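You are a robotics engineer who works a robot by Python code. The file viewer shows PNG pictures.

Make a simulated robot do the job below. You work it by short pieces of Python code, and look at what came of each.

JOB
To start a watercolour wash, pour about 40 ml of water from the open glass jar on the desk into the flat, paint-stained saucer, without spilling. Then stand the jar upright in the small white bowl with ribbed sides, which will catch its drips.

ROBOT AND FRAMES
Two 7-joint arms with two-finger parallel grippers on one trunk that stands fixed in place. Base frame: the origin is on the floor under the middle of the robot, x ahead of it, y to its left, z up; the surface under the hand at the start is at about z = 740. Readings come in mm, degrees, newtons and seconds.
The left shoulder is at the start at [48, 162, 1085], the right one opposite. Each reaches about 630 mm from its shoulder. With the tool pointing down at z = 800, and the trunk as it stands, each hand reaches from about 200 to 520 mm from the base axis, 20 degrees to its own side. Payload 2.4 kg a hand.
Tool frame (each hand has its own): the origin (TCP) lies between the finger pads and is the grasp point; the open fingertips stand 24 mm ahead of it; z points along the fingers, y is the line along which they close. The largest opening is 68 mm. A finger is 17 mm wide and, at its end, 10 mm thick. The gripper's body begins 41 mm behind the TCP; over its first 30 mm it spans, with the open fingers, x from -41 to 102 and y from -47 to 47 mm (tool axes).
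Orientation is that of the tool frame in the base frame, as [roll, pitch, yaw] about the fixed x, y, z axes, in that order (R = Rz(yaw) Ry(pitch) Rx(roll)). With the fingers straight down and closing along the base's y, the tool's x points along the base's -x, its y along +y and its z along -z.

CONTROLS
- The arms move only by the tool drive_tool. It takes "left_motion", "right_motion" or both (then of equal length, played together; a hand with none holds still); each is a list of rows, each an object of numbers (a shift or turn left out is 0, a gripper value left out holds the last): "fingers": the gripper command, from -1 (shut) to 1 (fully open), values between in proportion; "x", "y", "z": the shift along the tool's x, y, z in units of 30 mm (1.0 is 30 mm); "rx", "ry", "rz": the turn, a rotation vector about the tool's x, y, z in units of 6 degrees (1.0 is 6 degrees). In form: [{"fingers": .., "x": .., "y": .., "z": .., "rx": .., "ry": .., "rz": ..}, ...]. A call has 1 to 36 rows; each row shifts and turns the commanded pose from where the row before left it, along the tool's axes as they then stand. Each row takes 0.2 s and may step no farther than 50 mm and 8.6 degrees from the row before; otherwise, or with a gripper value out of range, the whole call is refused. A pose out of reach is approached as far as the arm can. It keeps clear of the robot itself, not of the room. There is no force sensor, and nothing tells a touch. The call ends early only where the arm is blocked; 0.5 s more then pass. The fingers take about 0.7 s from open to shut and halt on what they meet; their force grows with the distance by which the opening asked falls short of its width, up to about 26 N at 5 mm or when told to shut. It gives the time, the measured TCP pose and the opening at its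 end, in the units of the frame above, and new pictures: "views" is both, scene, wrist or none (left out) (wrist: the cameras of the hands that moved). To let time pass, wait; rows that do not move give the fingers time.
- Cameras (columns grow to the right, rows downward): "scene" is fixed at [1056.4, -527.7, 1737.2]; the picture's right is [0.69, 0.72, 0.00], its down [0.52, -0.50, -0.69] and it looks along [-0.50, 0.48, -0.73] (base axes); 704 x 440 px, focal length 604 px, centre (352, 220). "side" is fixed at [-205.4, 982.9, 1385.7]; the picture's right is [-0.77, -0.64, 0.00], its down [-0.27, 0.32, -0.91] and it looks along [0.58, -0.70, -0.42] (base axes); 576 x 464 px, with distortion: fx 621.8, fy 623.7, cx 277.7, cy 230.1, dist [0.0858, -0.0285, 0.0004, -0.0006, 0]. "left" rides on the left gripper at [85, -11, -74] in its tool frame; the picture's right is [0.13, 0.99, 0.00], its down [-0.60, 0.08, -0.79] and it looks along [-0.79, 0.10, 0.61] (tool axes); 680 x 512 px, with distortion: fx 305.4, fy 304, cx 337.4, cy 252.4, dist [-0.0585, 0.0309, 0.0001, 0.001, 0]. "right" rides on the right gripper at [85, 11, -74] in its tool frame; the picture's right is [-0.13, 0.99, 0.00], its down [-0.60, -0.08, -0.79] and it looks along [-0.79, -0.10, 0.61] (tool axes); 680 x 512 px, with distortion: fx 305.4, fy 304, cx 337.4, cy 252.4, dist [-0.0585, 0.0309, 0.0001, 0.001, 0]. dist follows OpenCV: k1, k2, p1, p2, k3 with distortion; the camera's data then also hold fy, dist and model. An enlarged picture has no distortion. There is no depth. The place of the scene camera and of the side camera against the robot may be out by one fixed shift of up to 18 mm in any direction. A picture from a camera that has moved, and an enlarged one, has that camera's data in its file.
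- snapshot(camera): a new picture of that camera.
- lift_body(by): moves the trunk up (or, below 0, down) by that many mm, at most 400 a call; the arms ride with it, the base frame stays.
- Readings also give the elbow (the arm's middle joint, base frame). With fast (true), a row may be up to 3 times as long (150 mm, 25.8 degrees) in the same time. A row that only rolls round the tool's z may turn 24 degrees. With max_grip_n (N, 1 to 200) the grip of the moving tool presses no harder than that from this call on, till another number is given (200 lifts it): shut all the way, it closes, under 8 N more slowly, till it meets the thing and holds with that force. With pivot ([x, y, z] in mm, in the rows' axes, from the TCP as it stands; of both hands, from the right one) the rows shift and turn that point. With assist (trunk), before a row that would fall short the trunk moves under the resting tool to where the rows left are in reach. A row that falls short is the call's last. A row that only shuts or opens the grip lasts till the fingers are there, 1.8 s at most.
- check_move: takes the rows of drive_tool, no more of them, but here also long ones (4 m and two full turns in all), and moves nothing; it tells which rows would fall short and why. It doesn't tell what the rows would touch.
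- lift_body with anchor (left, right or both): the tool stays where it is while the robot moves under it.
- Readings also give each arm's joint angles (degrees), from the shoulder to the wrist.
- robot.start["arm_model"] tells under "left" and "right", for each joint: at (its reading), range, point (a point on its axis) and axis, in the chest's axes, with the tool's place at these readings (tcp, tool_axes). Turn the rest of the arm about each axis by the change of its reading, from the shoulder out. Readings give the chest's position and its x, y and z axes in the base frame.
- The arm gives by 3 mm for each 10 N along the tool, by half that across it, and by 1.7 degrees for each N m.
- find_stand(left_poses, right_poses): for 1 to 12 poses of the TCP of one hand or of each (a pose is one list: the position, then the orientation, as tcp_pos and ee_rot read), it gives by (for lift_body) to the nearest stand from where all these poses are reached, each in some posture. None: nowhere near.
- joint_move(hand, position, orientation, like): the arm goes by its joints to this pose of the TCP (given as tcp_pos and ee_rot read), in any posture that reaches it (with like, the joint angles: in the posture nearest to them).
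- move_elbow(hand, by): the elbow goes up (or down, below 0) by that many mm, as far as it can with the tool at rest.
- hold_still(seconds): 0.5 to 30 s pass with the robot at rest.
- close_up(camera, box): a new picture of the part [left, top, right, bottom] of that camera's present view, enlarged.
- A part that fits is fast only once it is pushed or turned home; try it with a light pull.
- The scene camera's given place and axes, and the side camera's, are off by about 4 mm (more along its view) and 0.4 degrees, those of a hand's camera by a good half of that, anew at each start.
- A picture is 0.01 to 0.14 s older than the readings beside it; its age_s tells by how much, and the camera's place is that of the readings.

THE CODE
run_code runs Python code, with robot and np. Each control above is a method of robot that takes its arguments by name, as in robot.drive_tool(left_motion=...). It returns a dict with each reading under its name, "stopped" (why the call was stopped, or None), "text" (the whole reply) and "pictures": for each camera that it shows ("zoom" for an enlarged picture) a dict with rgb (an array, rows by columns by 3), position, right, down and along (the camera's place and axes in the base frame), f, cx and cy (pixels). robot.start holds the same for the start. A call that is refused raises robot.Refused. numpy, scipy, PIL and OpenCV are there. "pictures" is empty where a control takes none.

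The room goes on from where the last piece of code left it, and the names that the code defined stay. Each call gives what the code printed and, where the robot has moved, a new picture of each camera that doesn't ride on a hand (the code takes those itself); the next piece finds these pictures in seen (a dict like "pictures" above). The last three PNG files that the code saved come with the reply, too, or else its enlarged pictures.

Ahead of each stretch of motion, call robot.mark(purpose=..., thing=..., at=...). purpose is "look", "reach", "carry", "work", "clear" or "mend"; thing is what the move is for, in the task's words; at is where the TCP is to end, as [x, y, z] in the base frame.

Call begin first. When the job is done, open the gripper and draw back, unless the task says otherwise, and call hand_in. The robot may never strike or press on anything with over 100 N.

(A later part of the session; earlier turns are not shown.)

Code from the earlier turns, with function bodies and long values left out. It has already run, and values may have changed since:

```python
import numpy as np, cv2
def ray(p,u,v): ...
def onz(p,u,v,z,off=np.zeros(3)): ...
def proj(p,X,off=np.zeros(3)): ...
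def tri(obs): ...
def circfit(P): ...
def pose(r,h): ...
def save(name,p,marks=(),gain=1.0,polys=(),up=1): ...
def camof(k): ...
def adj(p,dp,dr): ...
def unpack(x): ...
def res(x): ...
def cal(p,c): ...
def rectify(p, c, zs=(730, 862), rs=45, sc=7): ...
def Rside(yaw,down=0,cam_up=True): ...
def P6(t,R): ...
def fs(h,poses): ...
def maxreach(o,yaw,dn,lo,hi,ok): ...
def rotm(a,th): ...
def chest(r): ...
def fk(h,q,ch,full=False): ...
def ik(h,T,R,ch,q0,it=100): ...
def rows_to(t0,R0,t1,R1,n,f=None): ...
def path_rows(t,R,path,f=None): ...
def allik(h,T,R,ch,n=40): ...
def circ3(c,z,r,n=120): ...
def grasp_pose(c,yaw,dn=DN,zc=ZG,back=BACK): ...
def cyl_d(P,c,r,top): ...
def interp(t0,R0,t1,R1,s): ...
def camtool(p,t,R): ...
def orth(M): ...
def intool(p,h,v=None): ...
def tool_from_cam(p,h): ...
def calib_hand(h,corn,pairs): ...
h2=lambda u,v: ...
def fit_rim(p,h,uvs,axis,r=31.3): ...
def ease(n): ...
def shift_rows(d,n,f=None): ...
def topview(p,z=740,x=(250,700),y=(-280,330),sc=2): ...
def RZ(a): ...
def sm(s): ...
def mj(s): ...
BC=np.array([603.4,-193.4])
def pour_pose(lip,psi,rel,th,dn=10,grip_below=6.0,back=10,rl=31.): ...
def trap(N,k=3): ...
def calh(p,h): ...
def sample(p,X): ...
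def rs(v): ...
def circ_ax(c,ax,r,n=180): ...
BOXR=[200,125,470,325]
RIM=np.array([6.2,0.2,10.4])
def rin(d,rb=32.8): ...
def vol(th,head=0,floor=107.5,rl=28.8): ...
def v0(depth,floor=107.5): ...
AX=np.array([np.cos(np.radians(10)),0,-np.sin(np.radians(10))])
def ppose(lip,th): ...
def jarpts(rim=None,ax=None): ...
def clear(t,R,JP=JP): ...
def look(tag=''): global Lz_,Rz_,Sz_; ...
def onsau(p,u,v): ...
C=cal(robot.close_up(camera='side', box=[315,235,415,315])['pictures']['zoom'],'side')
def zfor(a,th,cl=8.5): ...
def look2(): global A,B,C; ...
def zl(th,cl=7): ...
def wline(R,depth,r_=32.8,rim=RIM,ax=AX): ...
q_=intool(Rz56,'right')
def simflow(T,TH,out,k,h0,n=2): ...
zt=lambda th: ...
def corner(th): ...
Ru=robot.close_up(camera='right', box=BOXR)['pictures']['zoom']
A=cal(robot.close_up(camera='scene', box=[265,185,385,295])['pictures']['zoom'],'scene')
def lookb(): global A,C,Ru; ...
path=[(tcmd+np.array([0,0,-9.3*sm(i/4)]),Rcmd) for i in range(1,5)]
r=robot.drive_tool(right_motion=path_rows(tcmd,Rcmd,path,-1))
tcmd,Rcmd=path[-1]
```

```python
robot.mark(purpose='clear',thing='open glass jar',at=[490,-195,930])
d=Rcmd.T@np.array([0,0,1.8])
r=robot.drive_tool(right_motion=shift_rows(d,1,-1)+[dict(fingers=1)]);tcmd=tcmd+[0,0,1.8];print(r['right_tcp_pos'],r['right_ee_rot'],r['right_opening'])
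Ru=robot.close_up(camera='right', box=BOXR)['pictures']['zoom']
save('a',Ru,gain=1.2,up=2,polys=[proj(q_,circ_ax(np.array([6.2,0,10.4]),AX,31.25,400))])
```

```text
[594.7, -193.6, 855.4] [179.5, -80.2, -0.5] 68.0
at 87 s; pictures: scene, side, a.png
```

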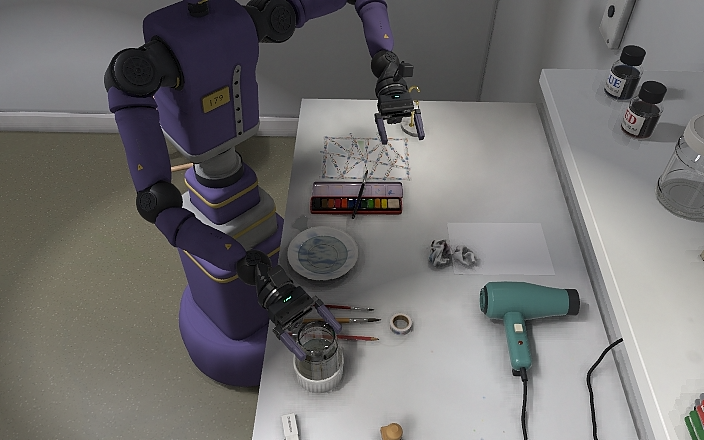

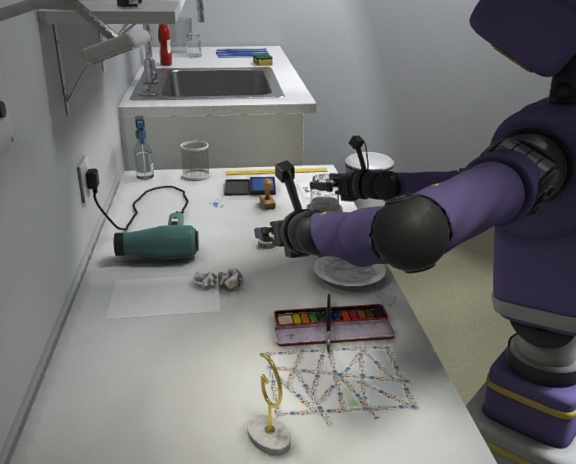

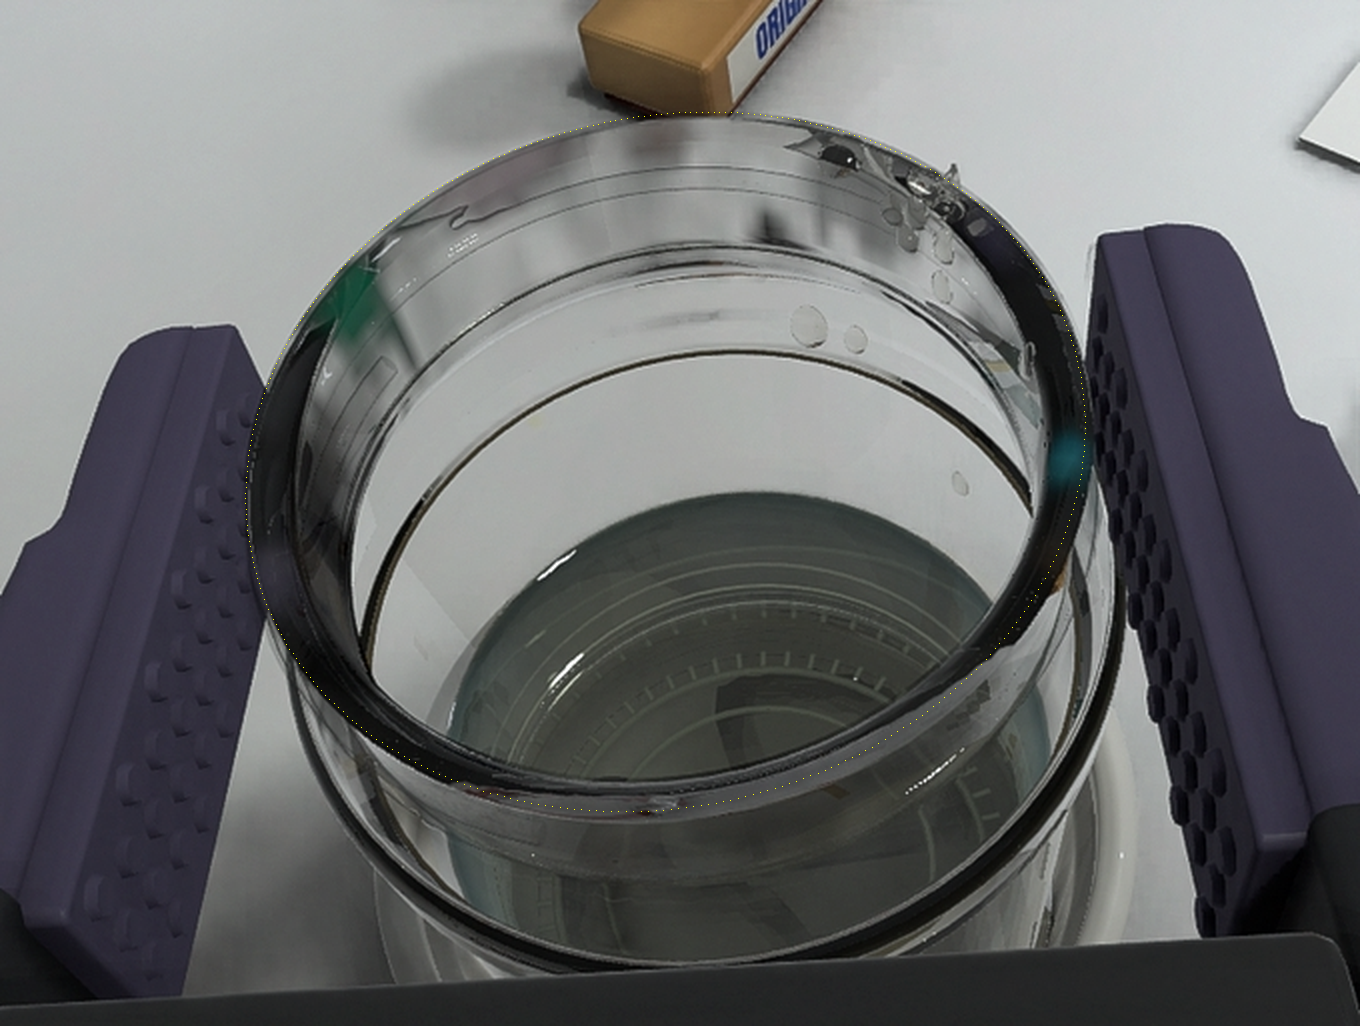

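```python
N=9;path=[]
for i in range(1,N+1):
    s=sm(i/N);path.append((tcmd+Rcmd@np.array([0,0.3*min(1,i),-95*s])+np.array([0,0,12*s+45*s*s]),Rcmd))
rows=path_rows(tcmd,Rcmd,path,1);print(robot.check_move(right_motion=rows)['text'])
r=robot.drive_tool(right_motion=rows);tcmd,Rcmd=path[-1];print(r['text'])
A=cal(robot.close_up(camera='scene', box=[255,200,395,405])['pictures']['zoom'],'scene');save('a',A,gain=1.3,up=2)
B=calh(robot.close_up(camera='left', box=[420,110,600,315])['pictures']['zoom'],'left');save('b',B,gain=1.7,up=2)
Rf=calh(robot.close_up(camera='right', box=[230,100,450,320])['pictures']['zoom'],'right');save('c',Rf,gain=1.2,up=2)
```

```text
every row is in reach
time_s: 90.2
left_tcp_pos: [386.8, 233.5, 940.6]
left_ee_rot: [179.6, -68.0, -31.6]
left_opening: 67.9
left_joint angles: [28.8, 93.7, -45.9, 122.6, 5.6, -0.5, -105.7]
left_elbow: [66.8, 402.2, 1087.7]
right_tcp_pos: [499.7, -194.7, 930.5]
right_ee_rot: [179.6, -80.2, -0.5]
right_opening: 68.0
right_joint angles: [42.7, 50.1, -50.3, 108.4, -14.9, -48.3, -104.3]
right_elbow: [159.8, -330.7, 960.1]
right joints allow a turn about the tool's z of: [220.0, -130.0]
trunk travel left (down, up): [-300.0, 550.0]
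chest position: [32.7, -0.7, 1086.2]
chest axes: [[0.993, -0.0001, -0.1181], [0.0, 1.0, -0.0007], [0.1181, 0.0006, 0.993]]
at 90 s; pictures: scene, side, a.png, b.png, c.png
```

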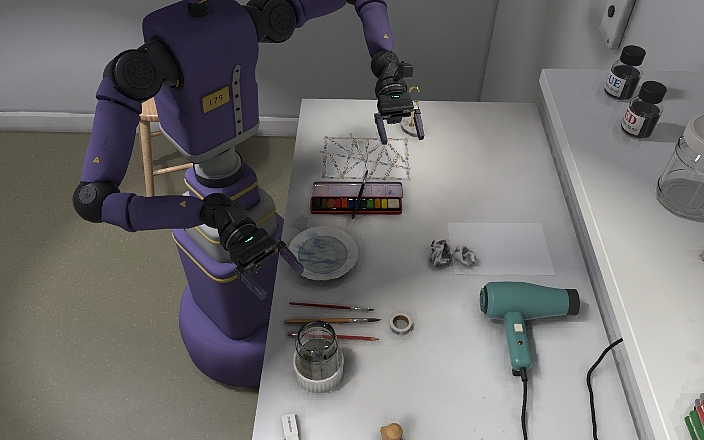

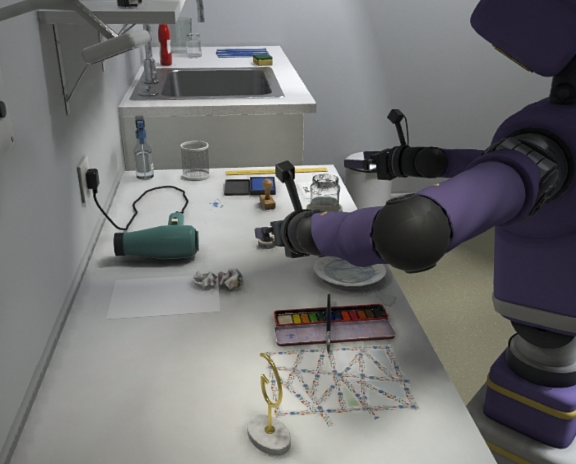

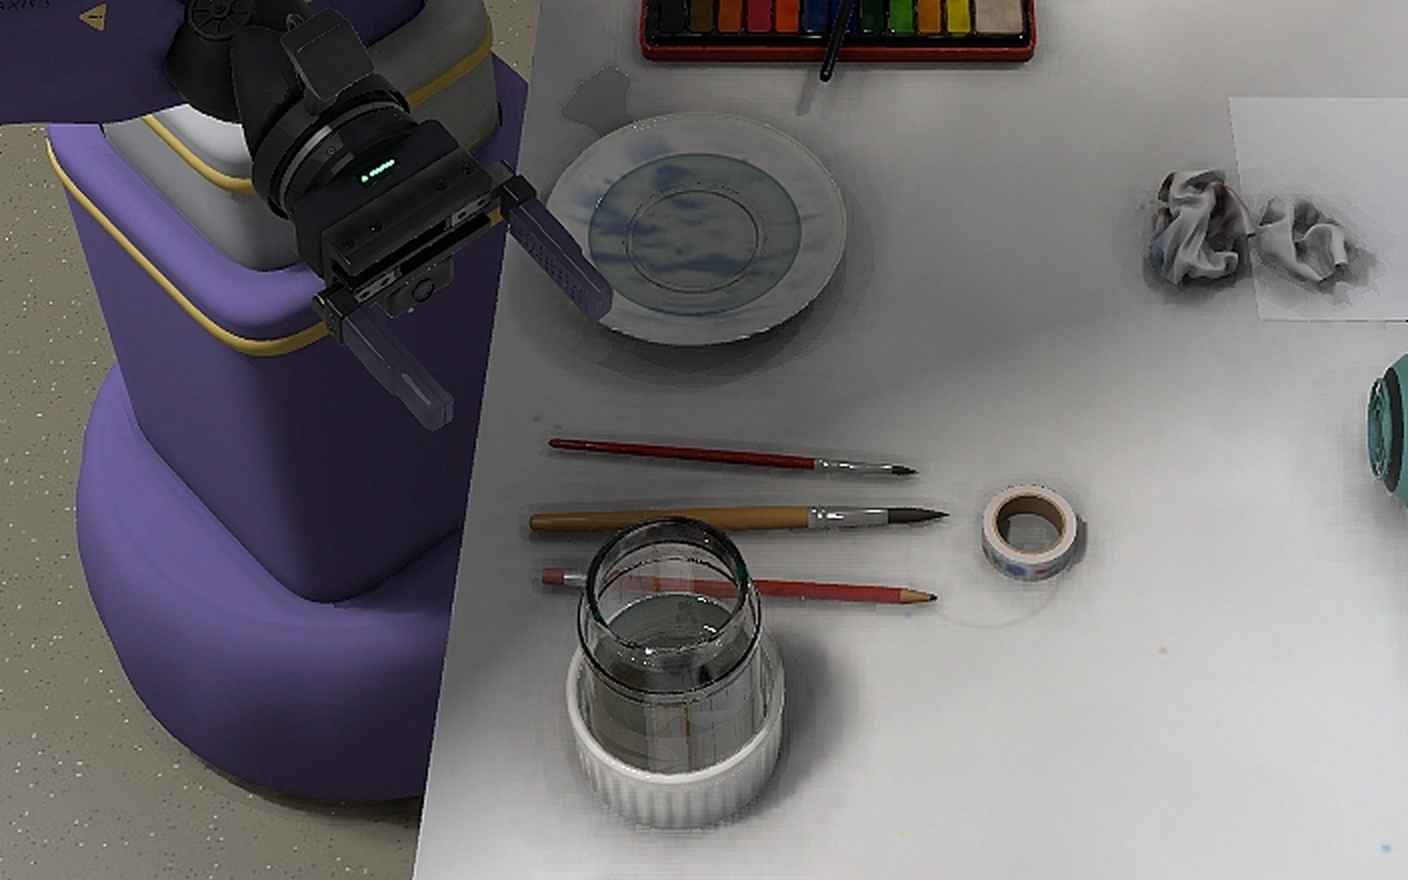

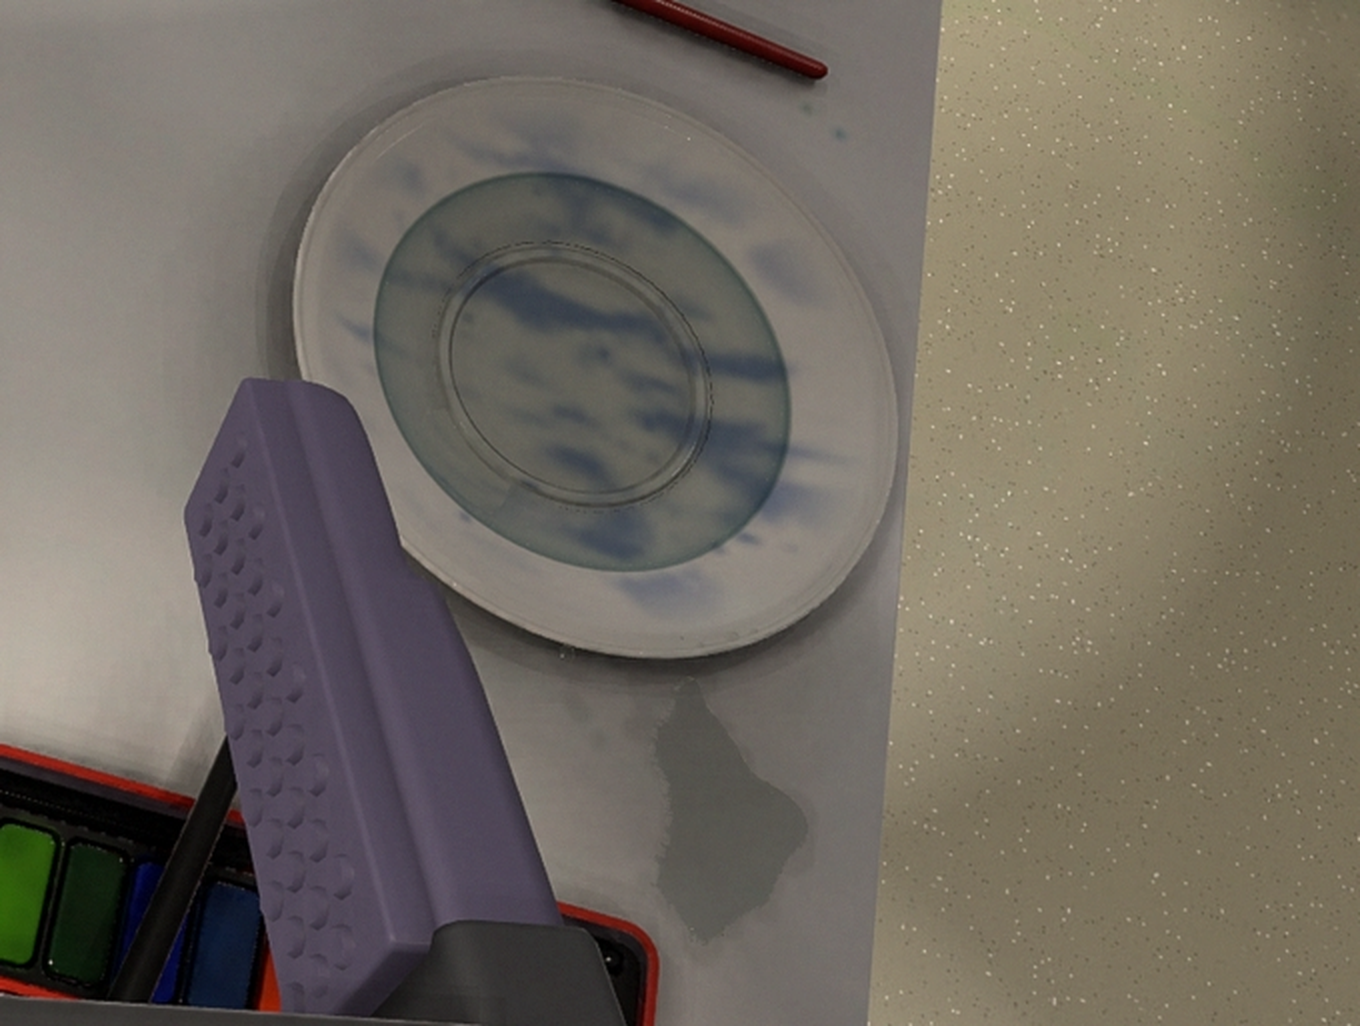

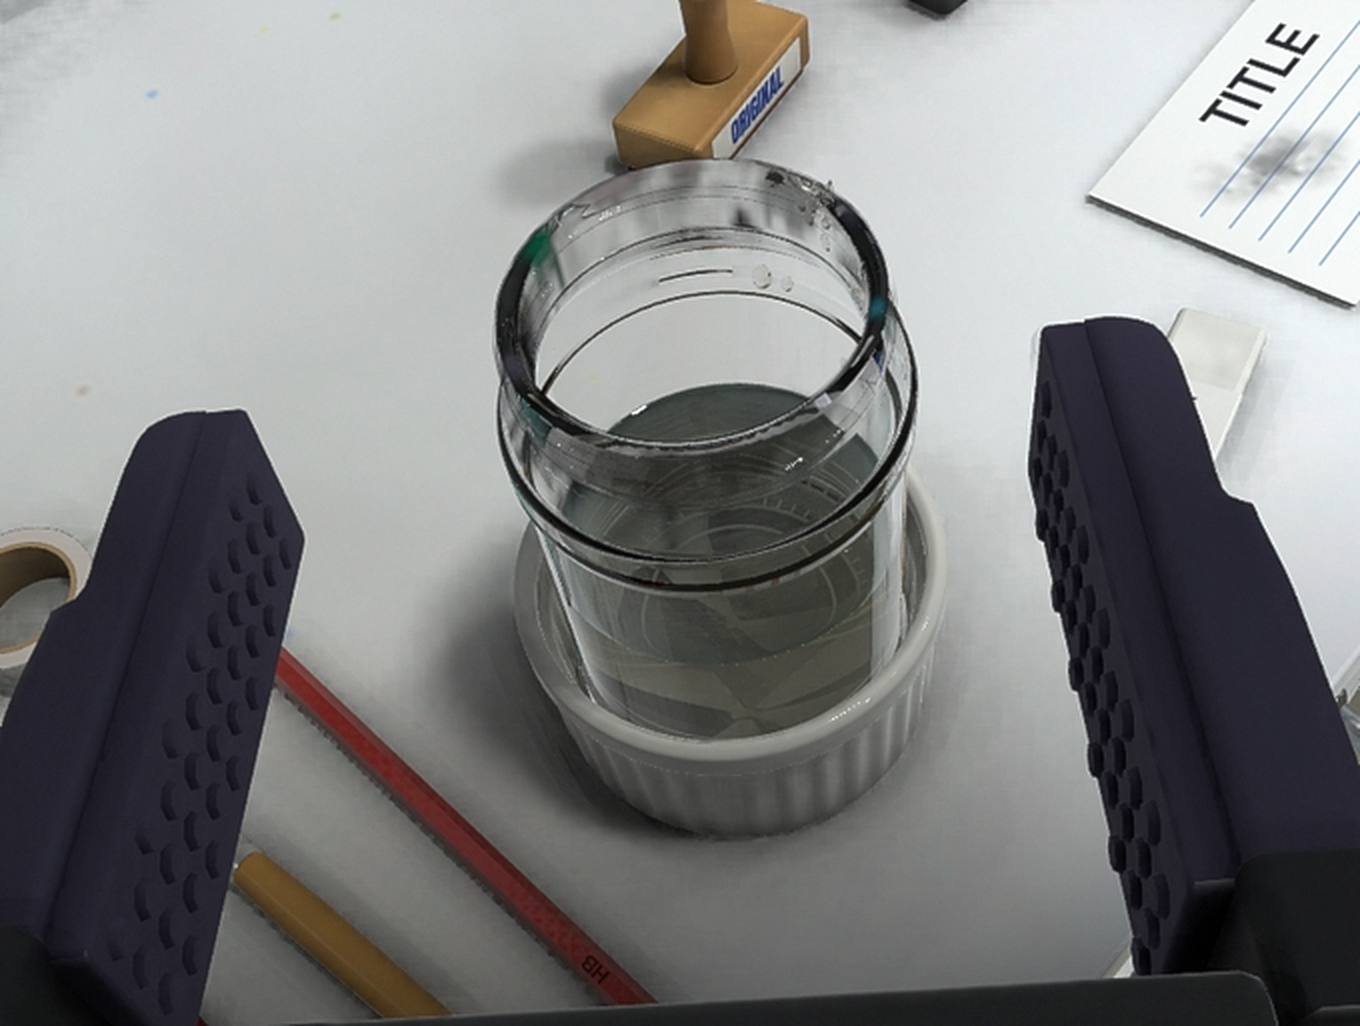

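```python
pb=[h2(*a) for a in[(374,335),(390,250),(445,195),(540,171),(640,193),(725,255),(778,340),(791,415),(770,495),(710,552),(625,572),(530,552),(445,490),(393,410)]]
c_,r_,e_=circfit([onz(B,*uv,752) for uv in pb]);h=0.355*(r_-33.5)
print('pool radius',r_,e_,'ml',np.pi*h*(r_**2+r_*33.5+33.5**2)/3000-0.6)
P=np.array([onz(B,*h2(*uv),739.8)[:2] for uv in[(690,680),(745,770),(800,805),(808,835),(765,900),(705,942),(660,885),(655,740)]])
print('patch mm2',0.5*abs(np.dot(P[:,0],np.roll(P[:,1],1))-np.dot(P[:,1],np.roll(P[:,0],1))),np.linalg.norm(P[0]-P[5]))
print('left the jar ml',np.pi*32.8**2*12.8/1000)
```

```text
pool radius 52.68926530490957 0.27786621464141337 ml 39.80174763848239
patch mm2 1335.3672061793186 61.47357982965956
left the jar ml 43.262093317606954
at 90 s; pictures: none, as the robot has not moved
```

Request:
hand_in()

```text
Handed in.
```

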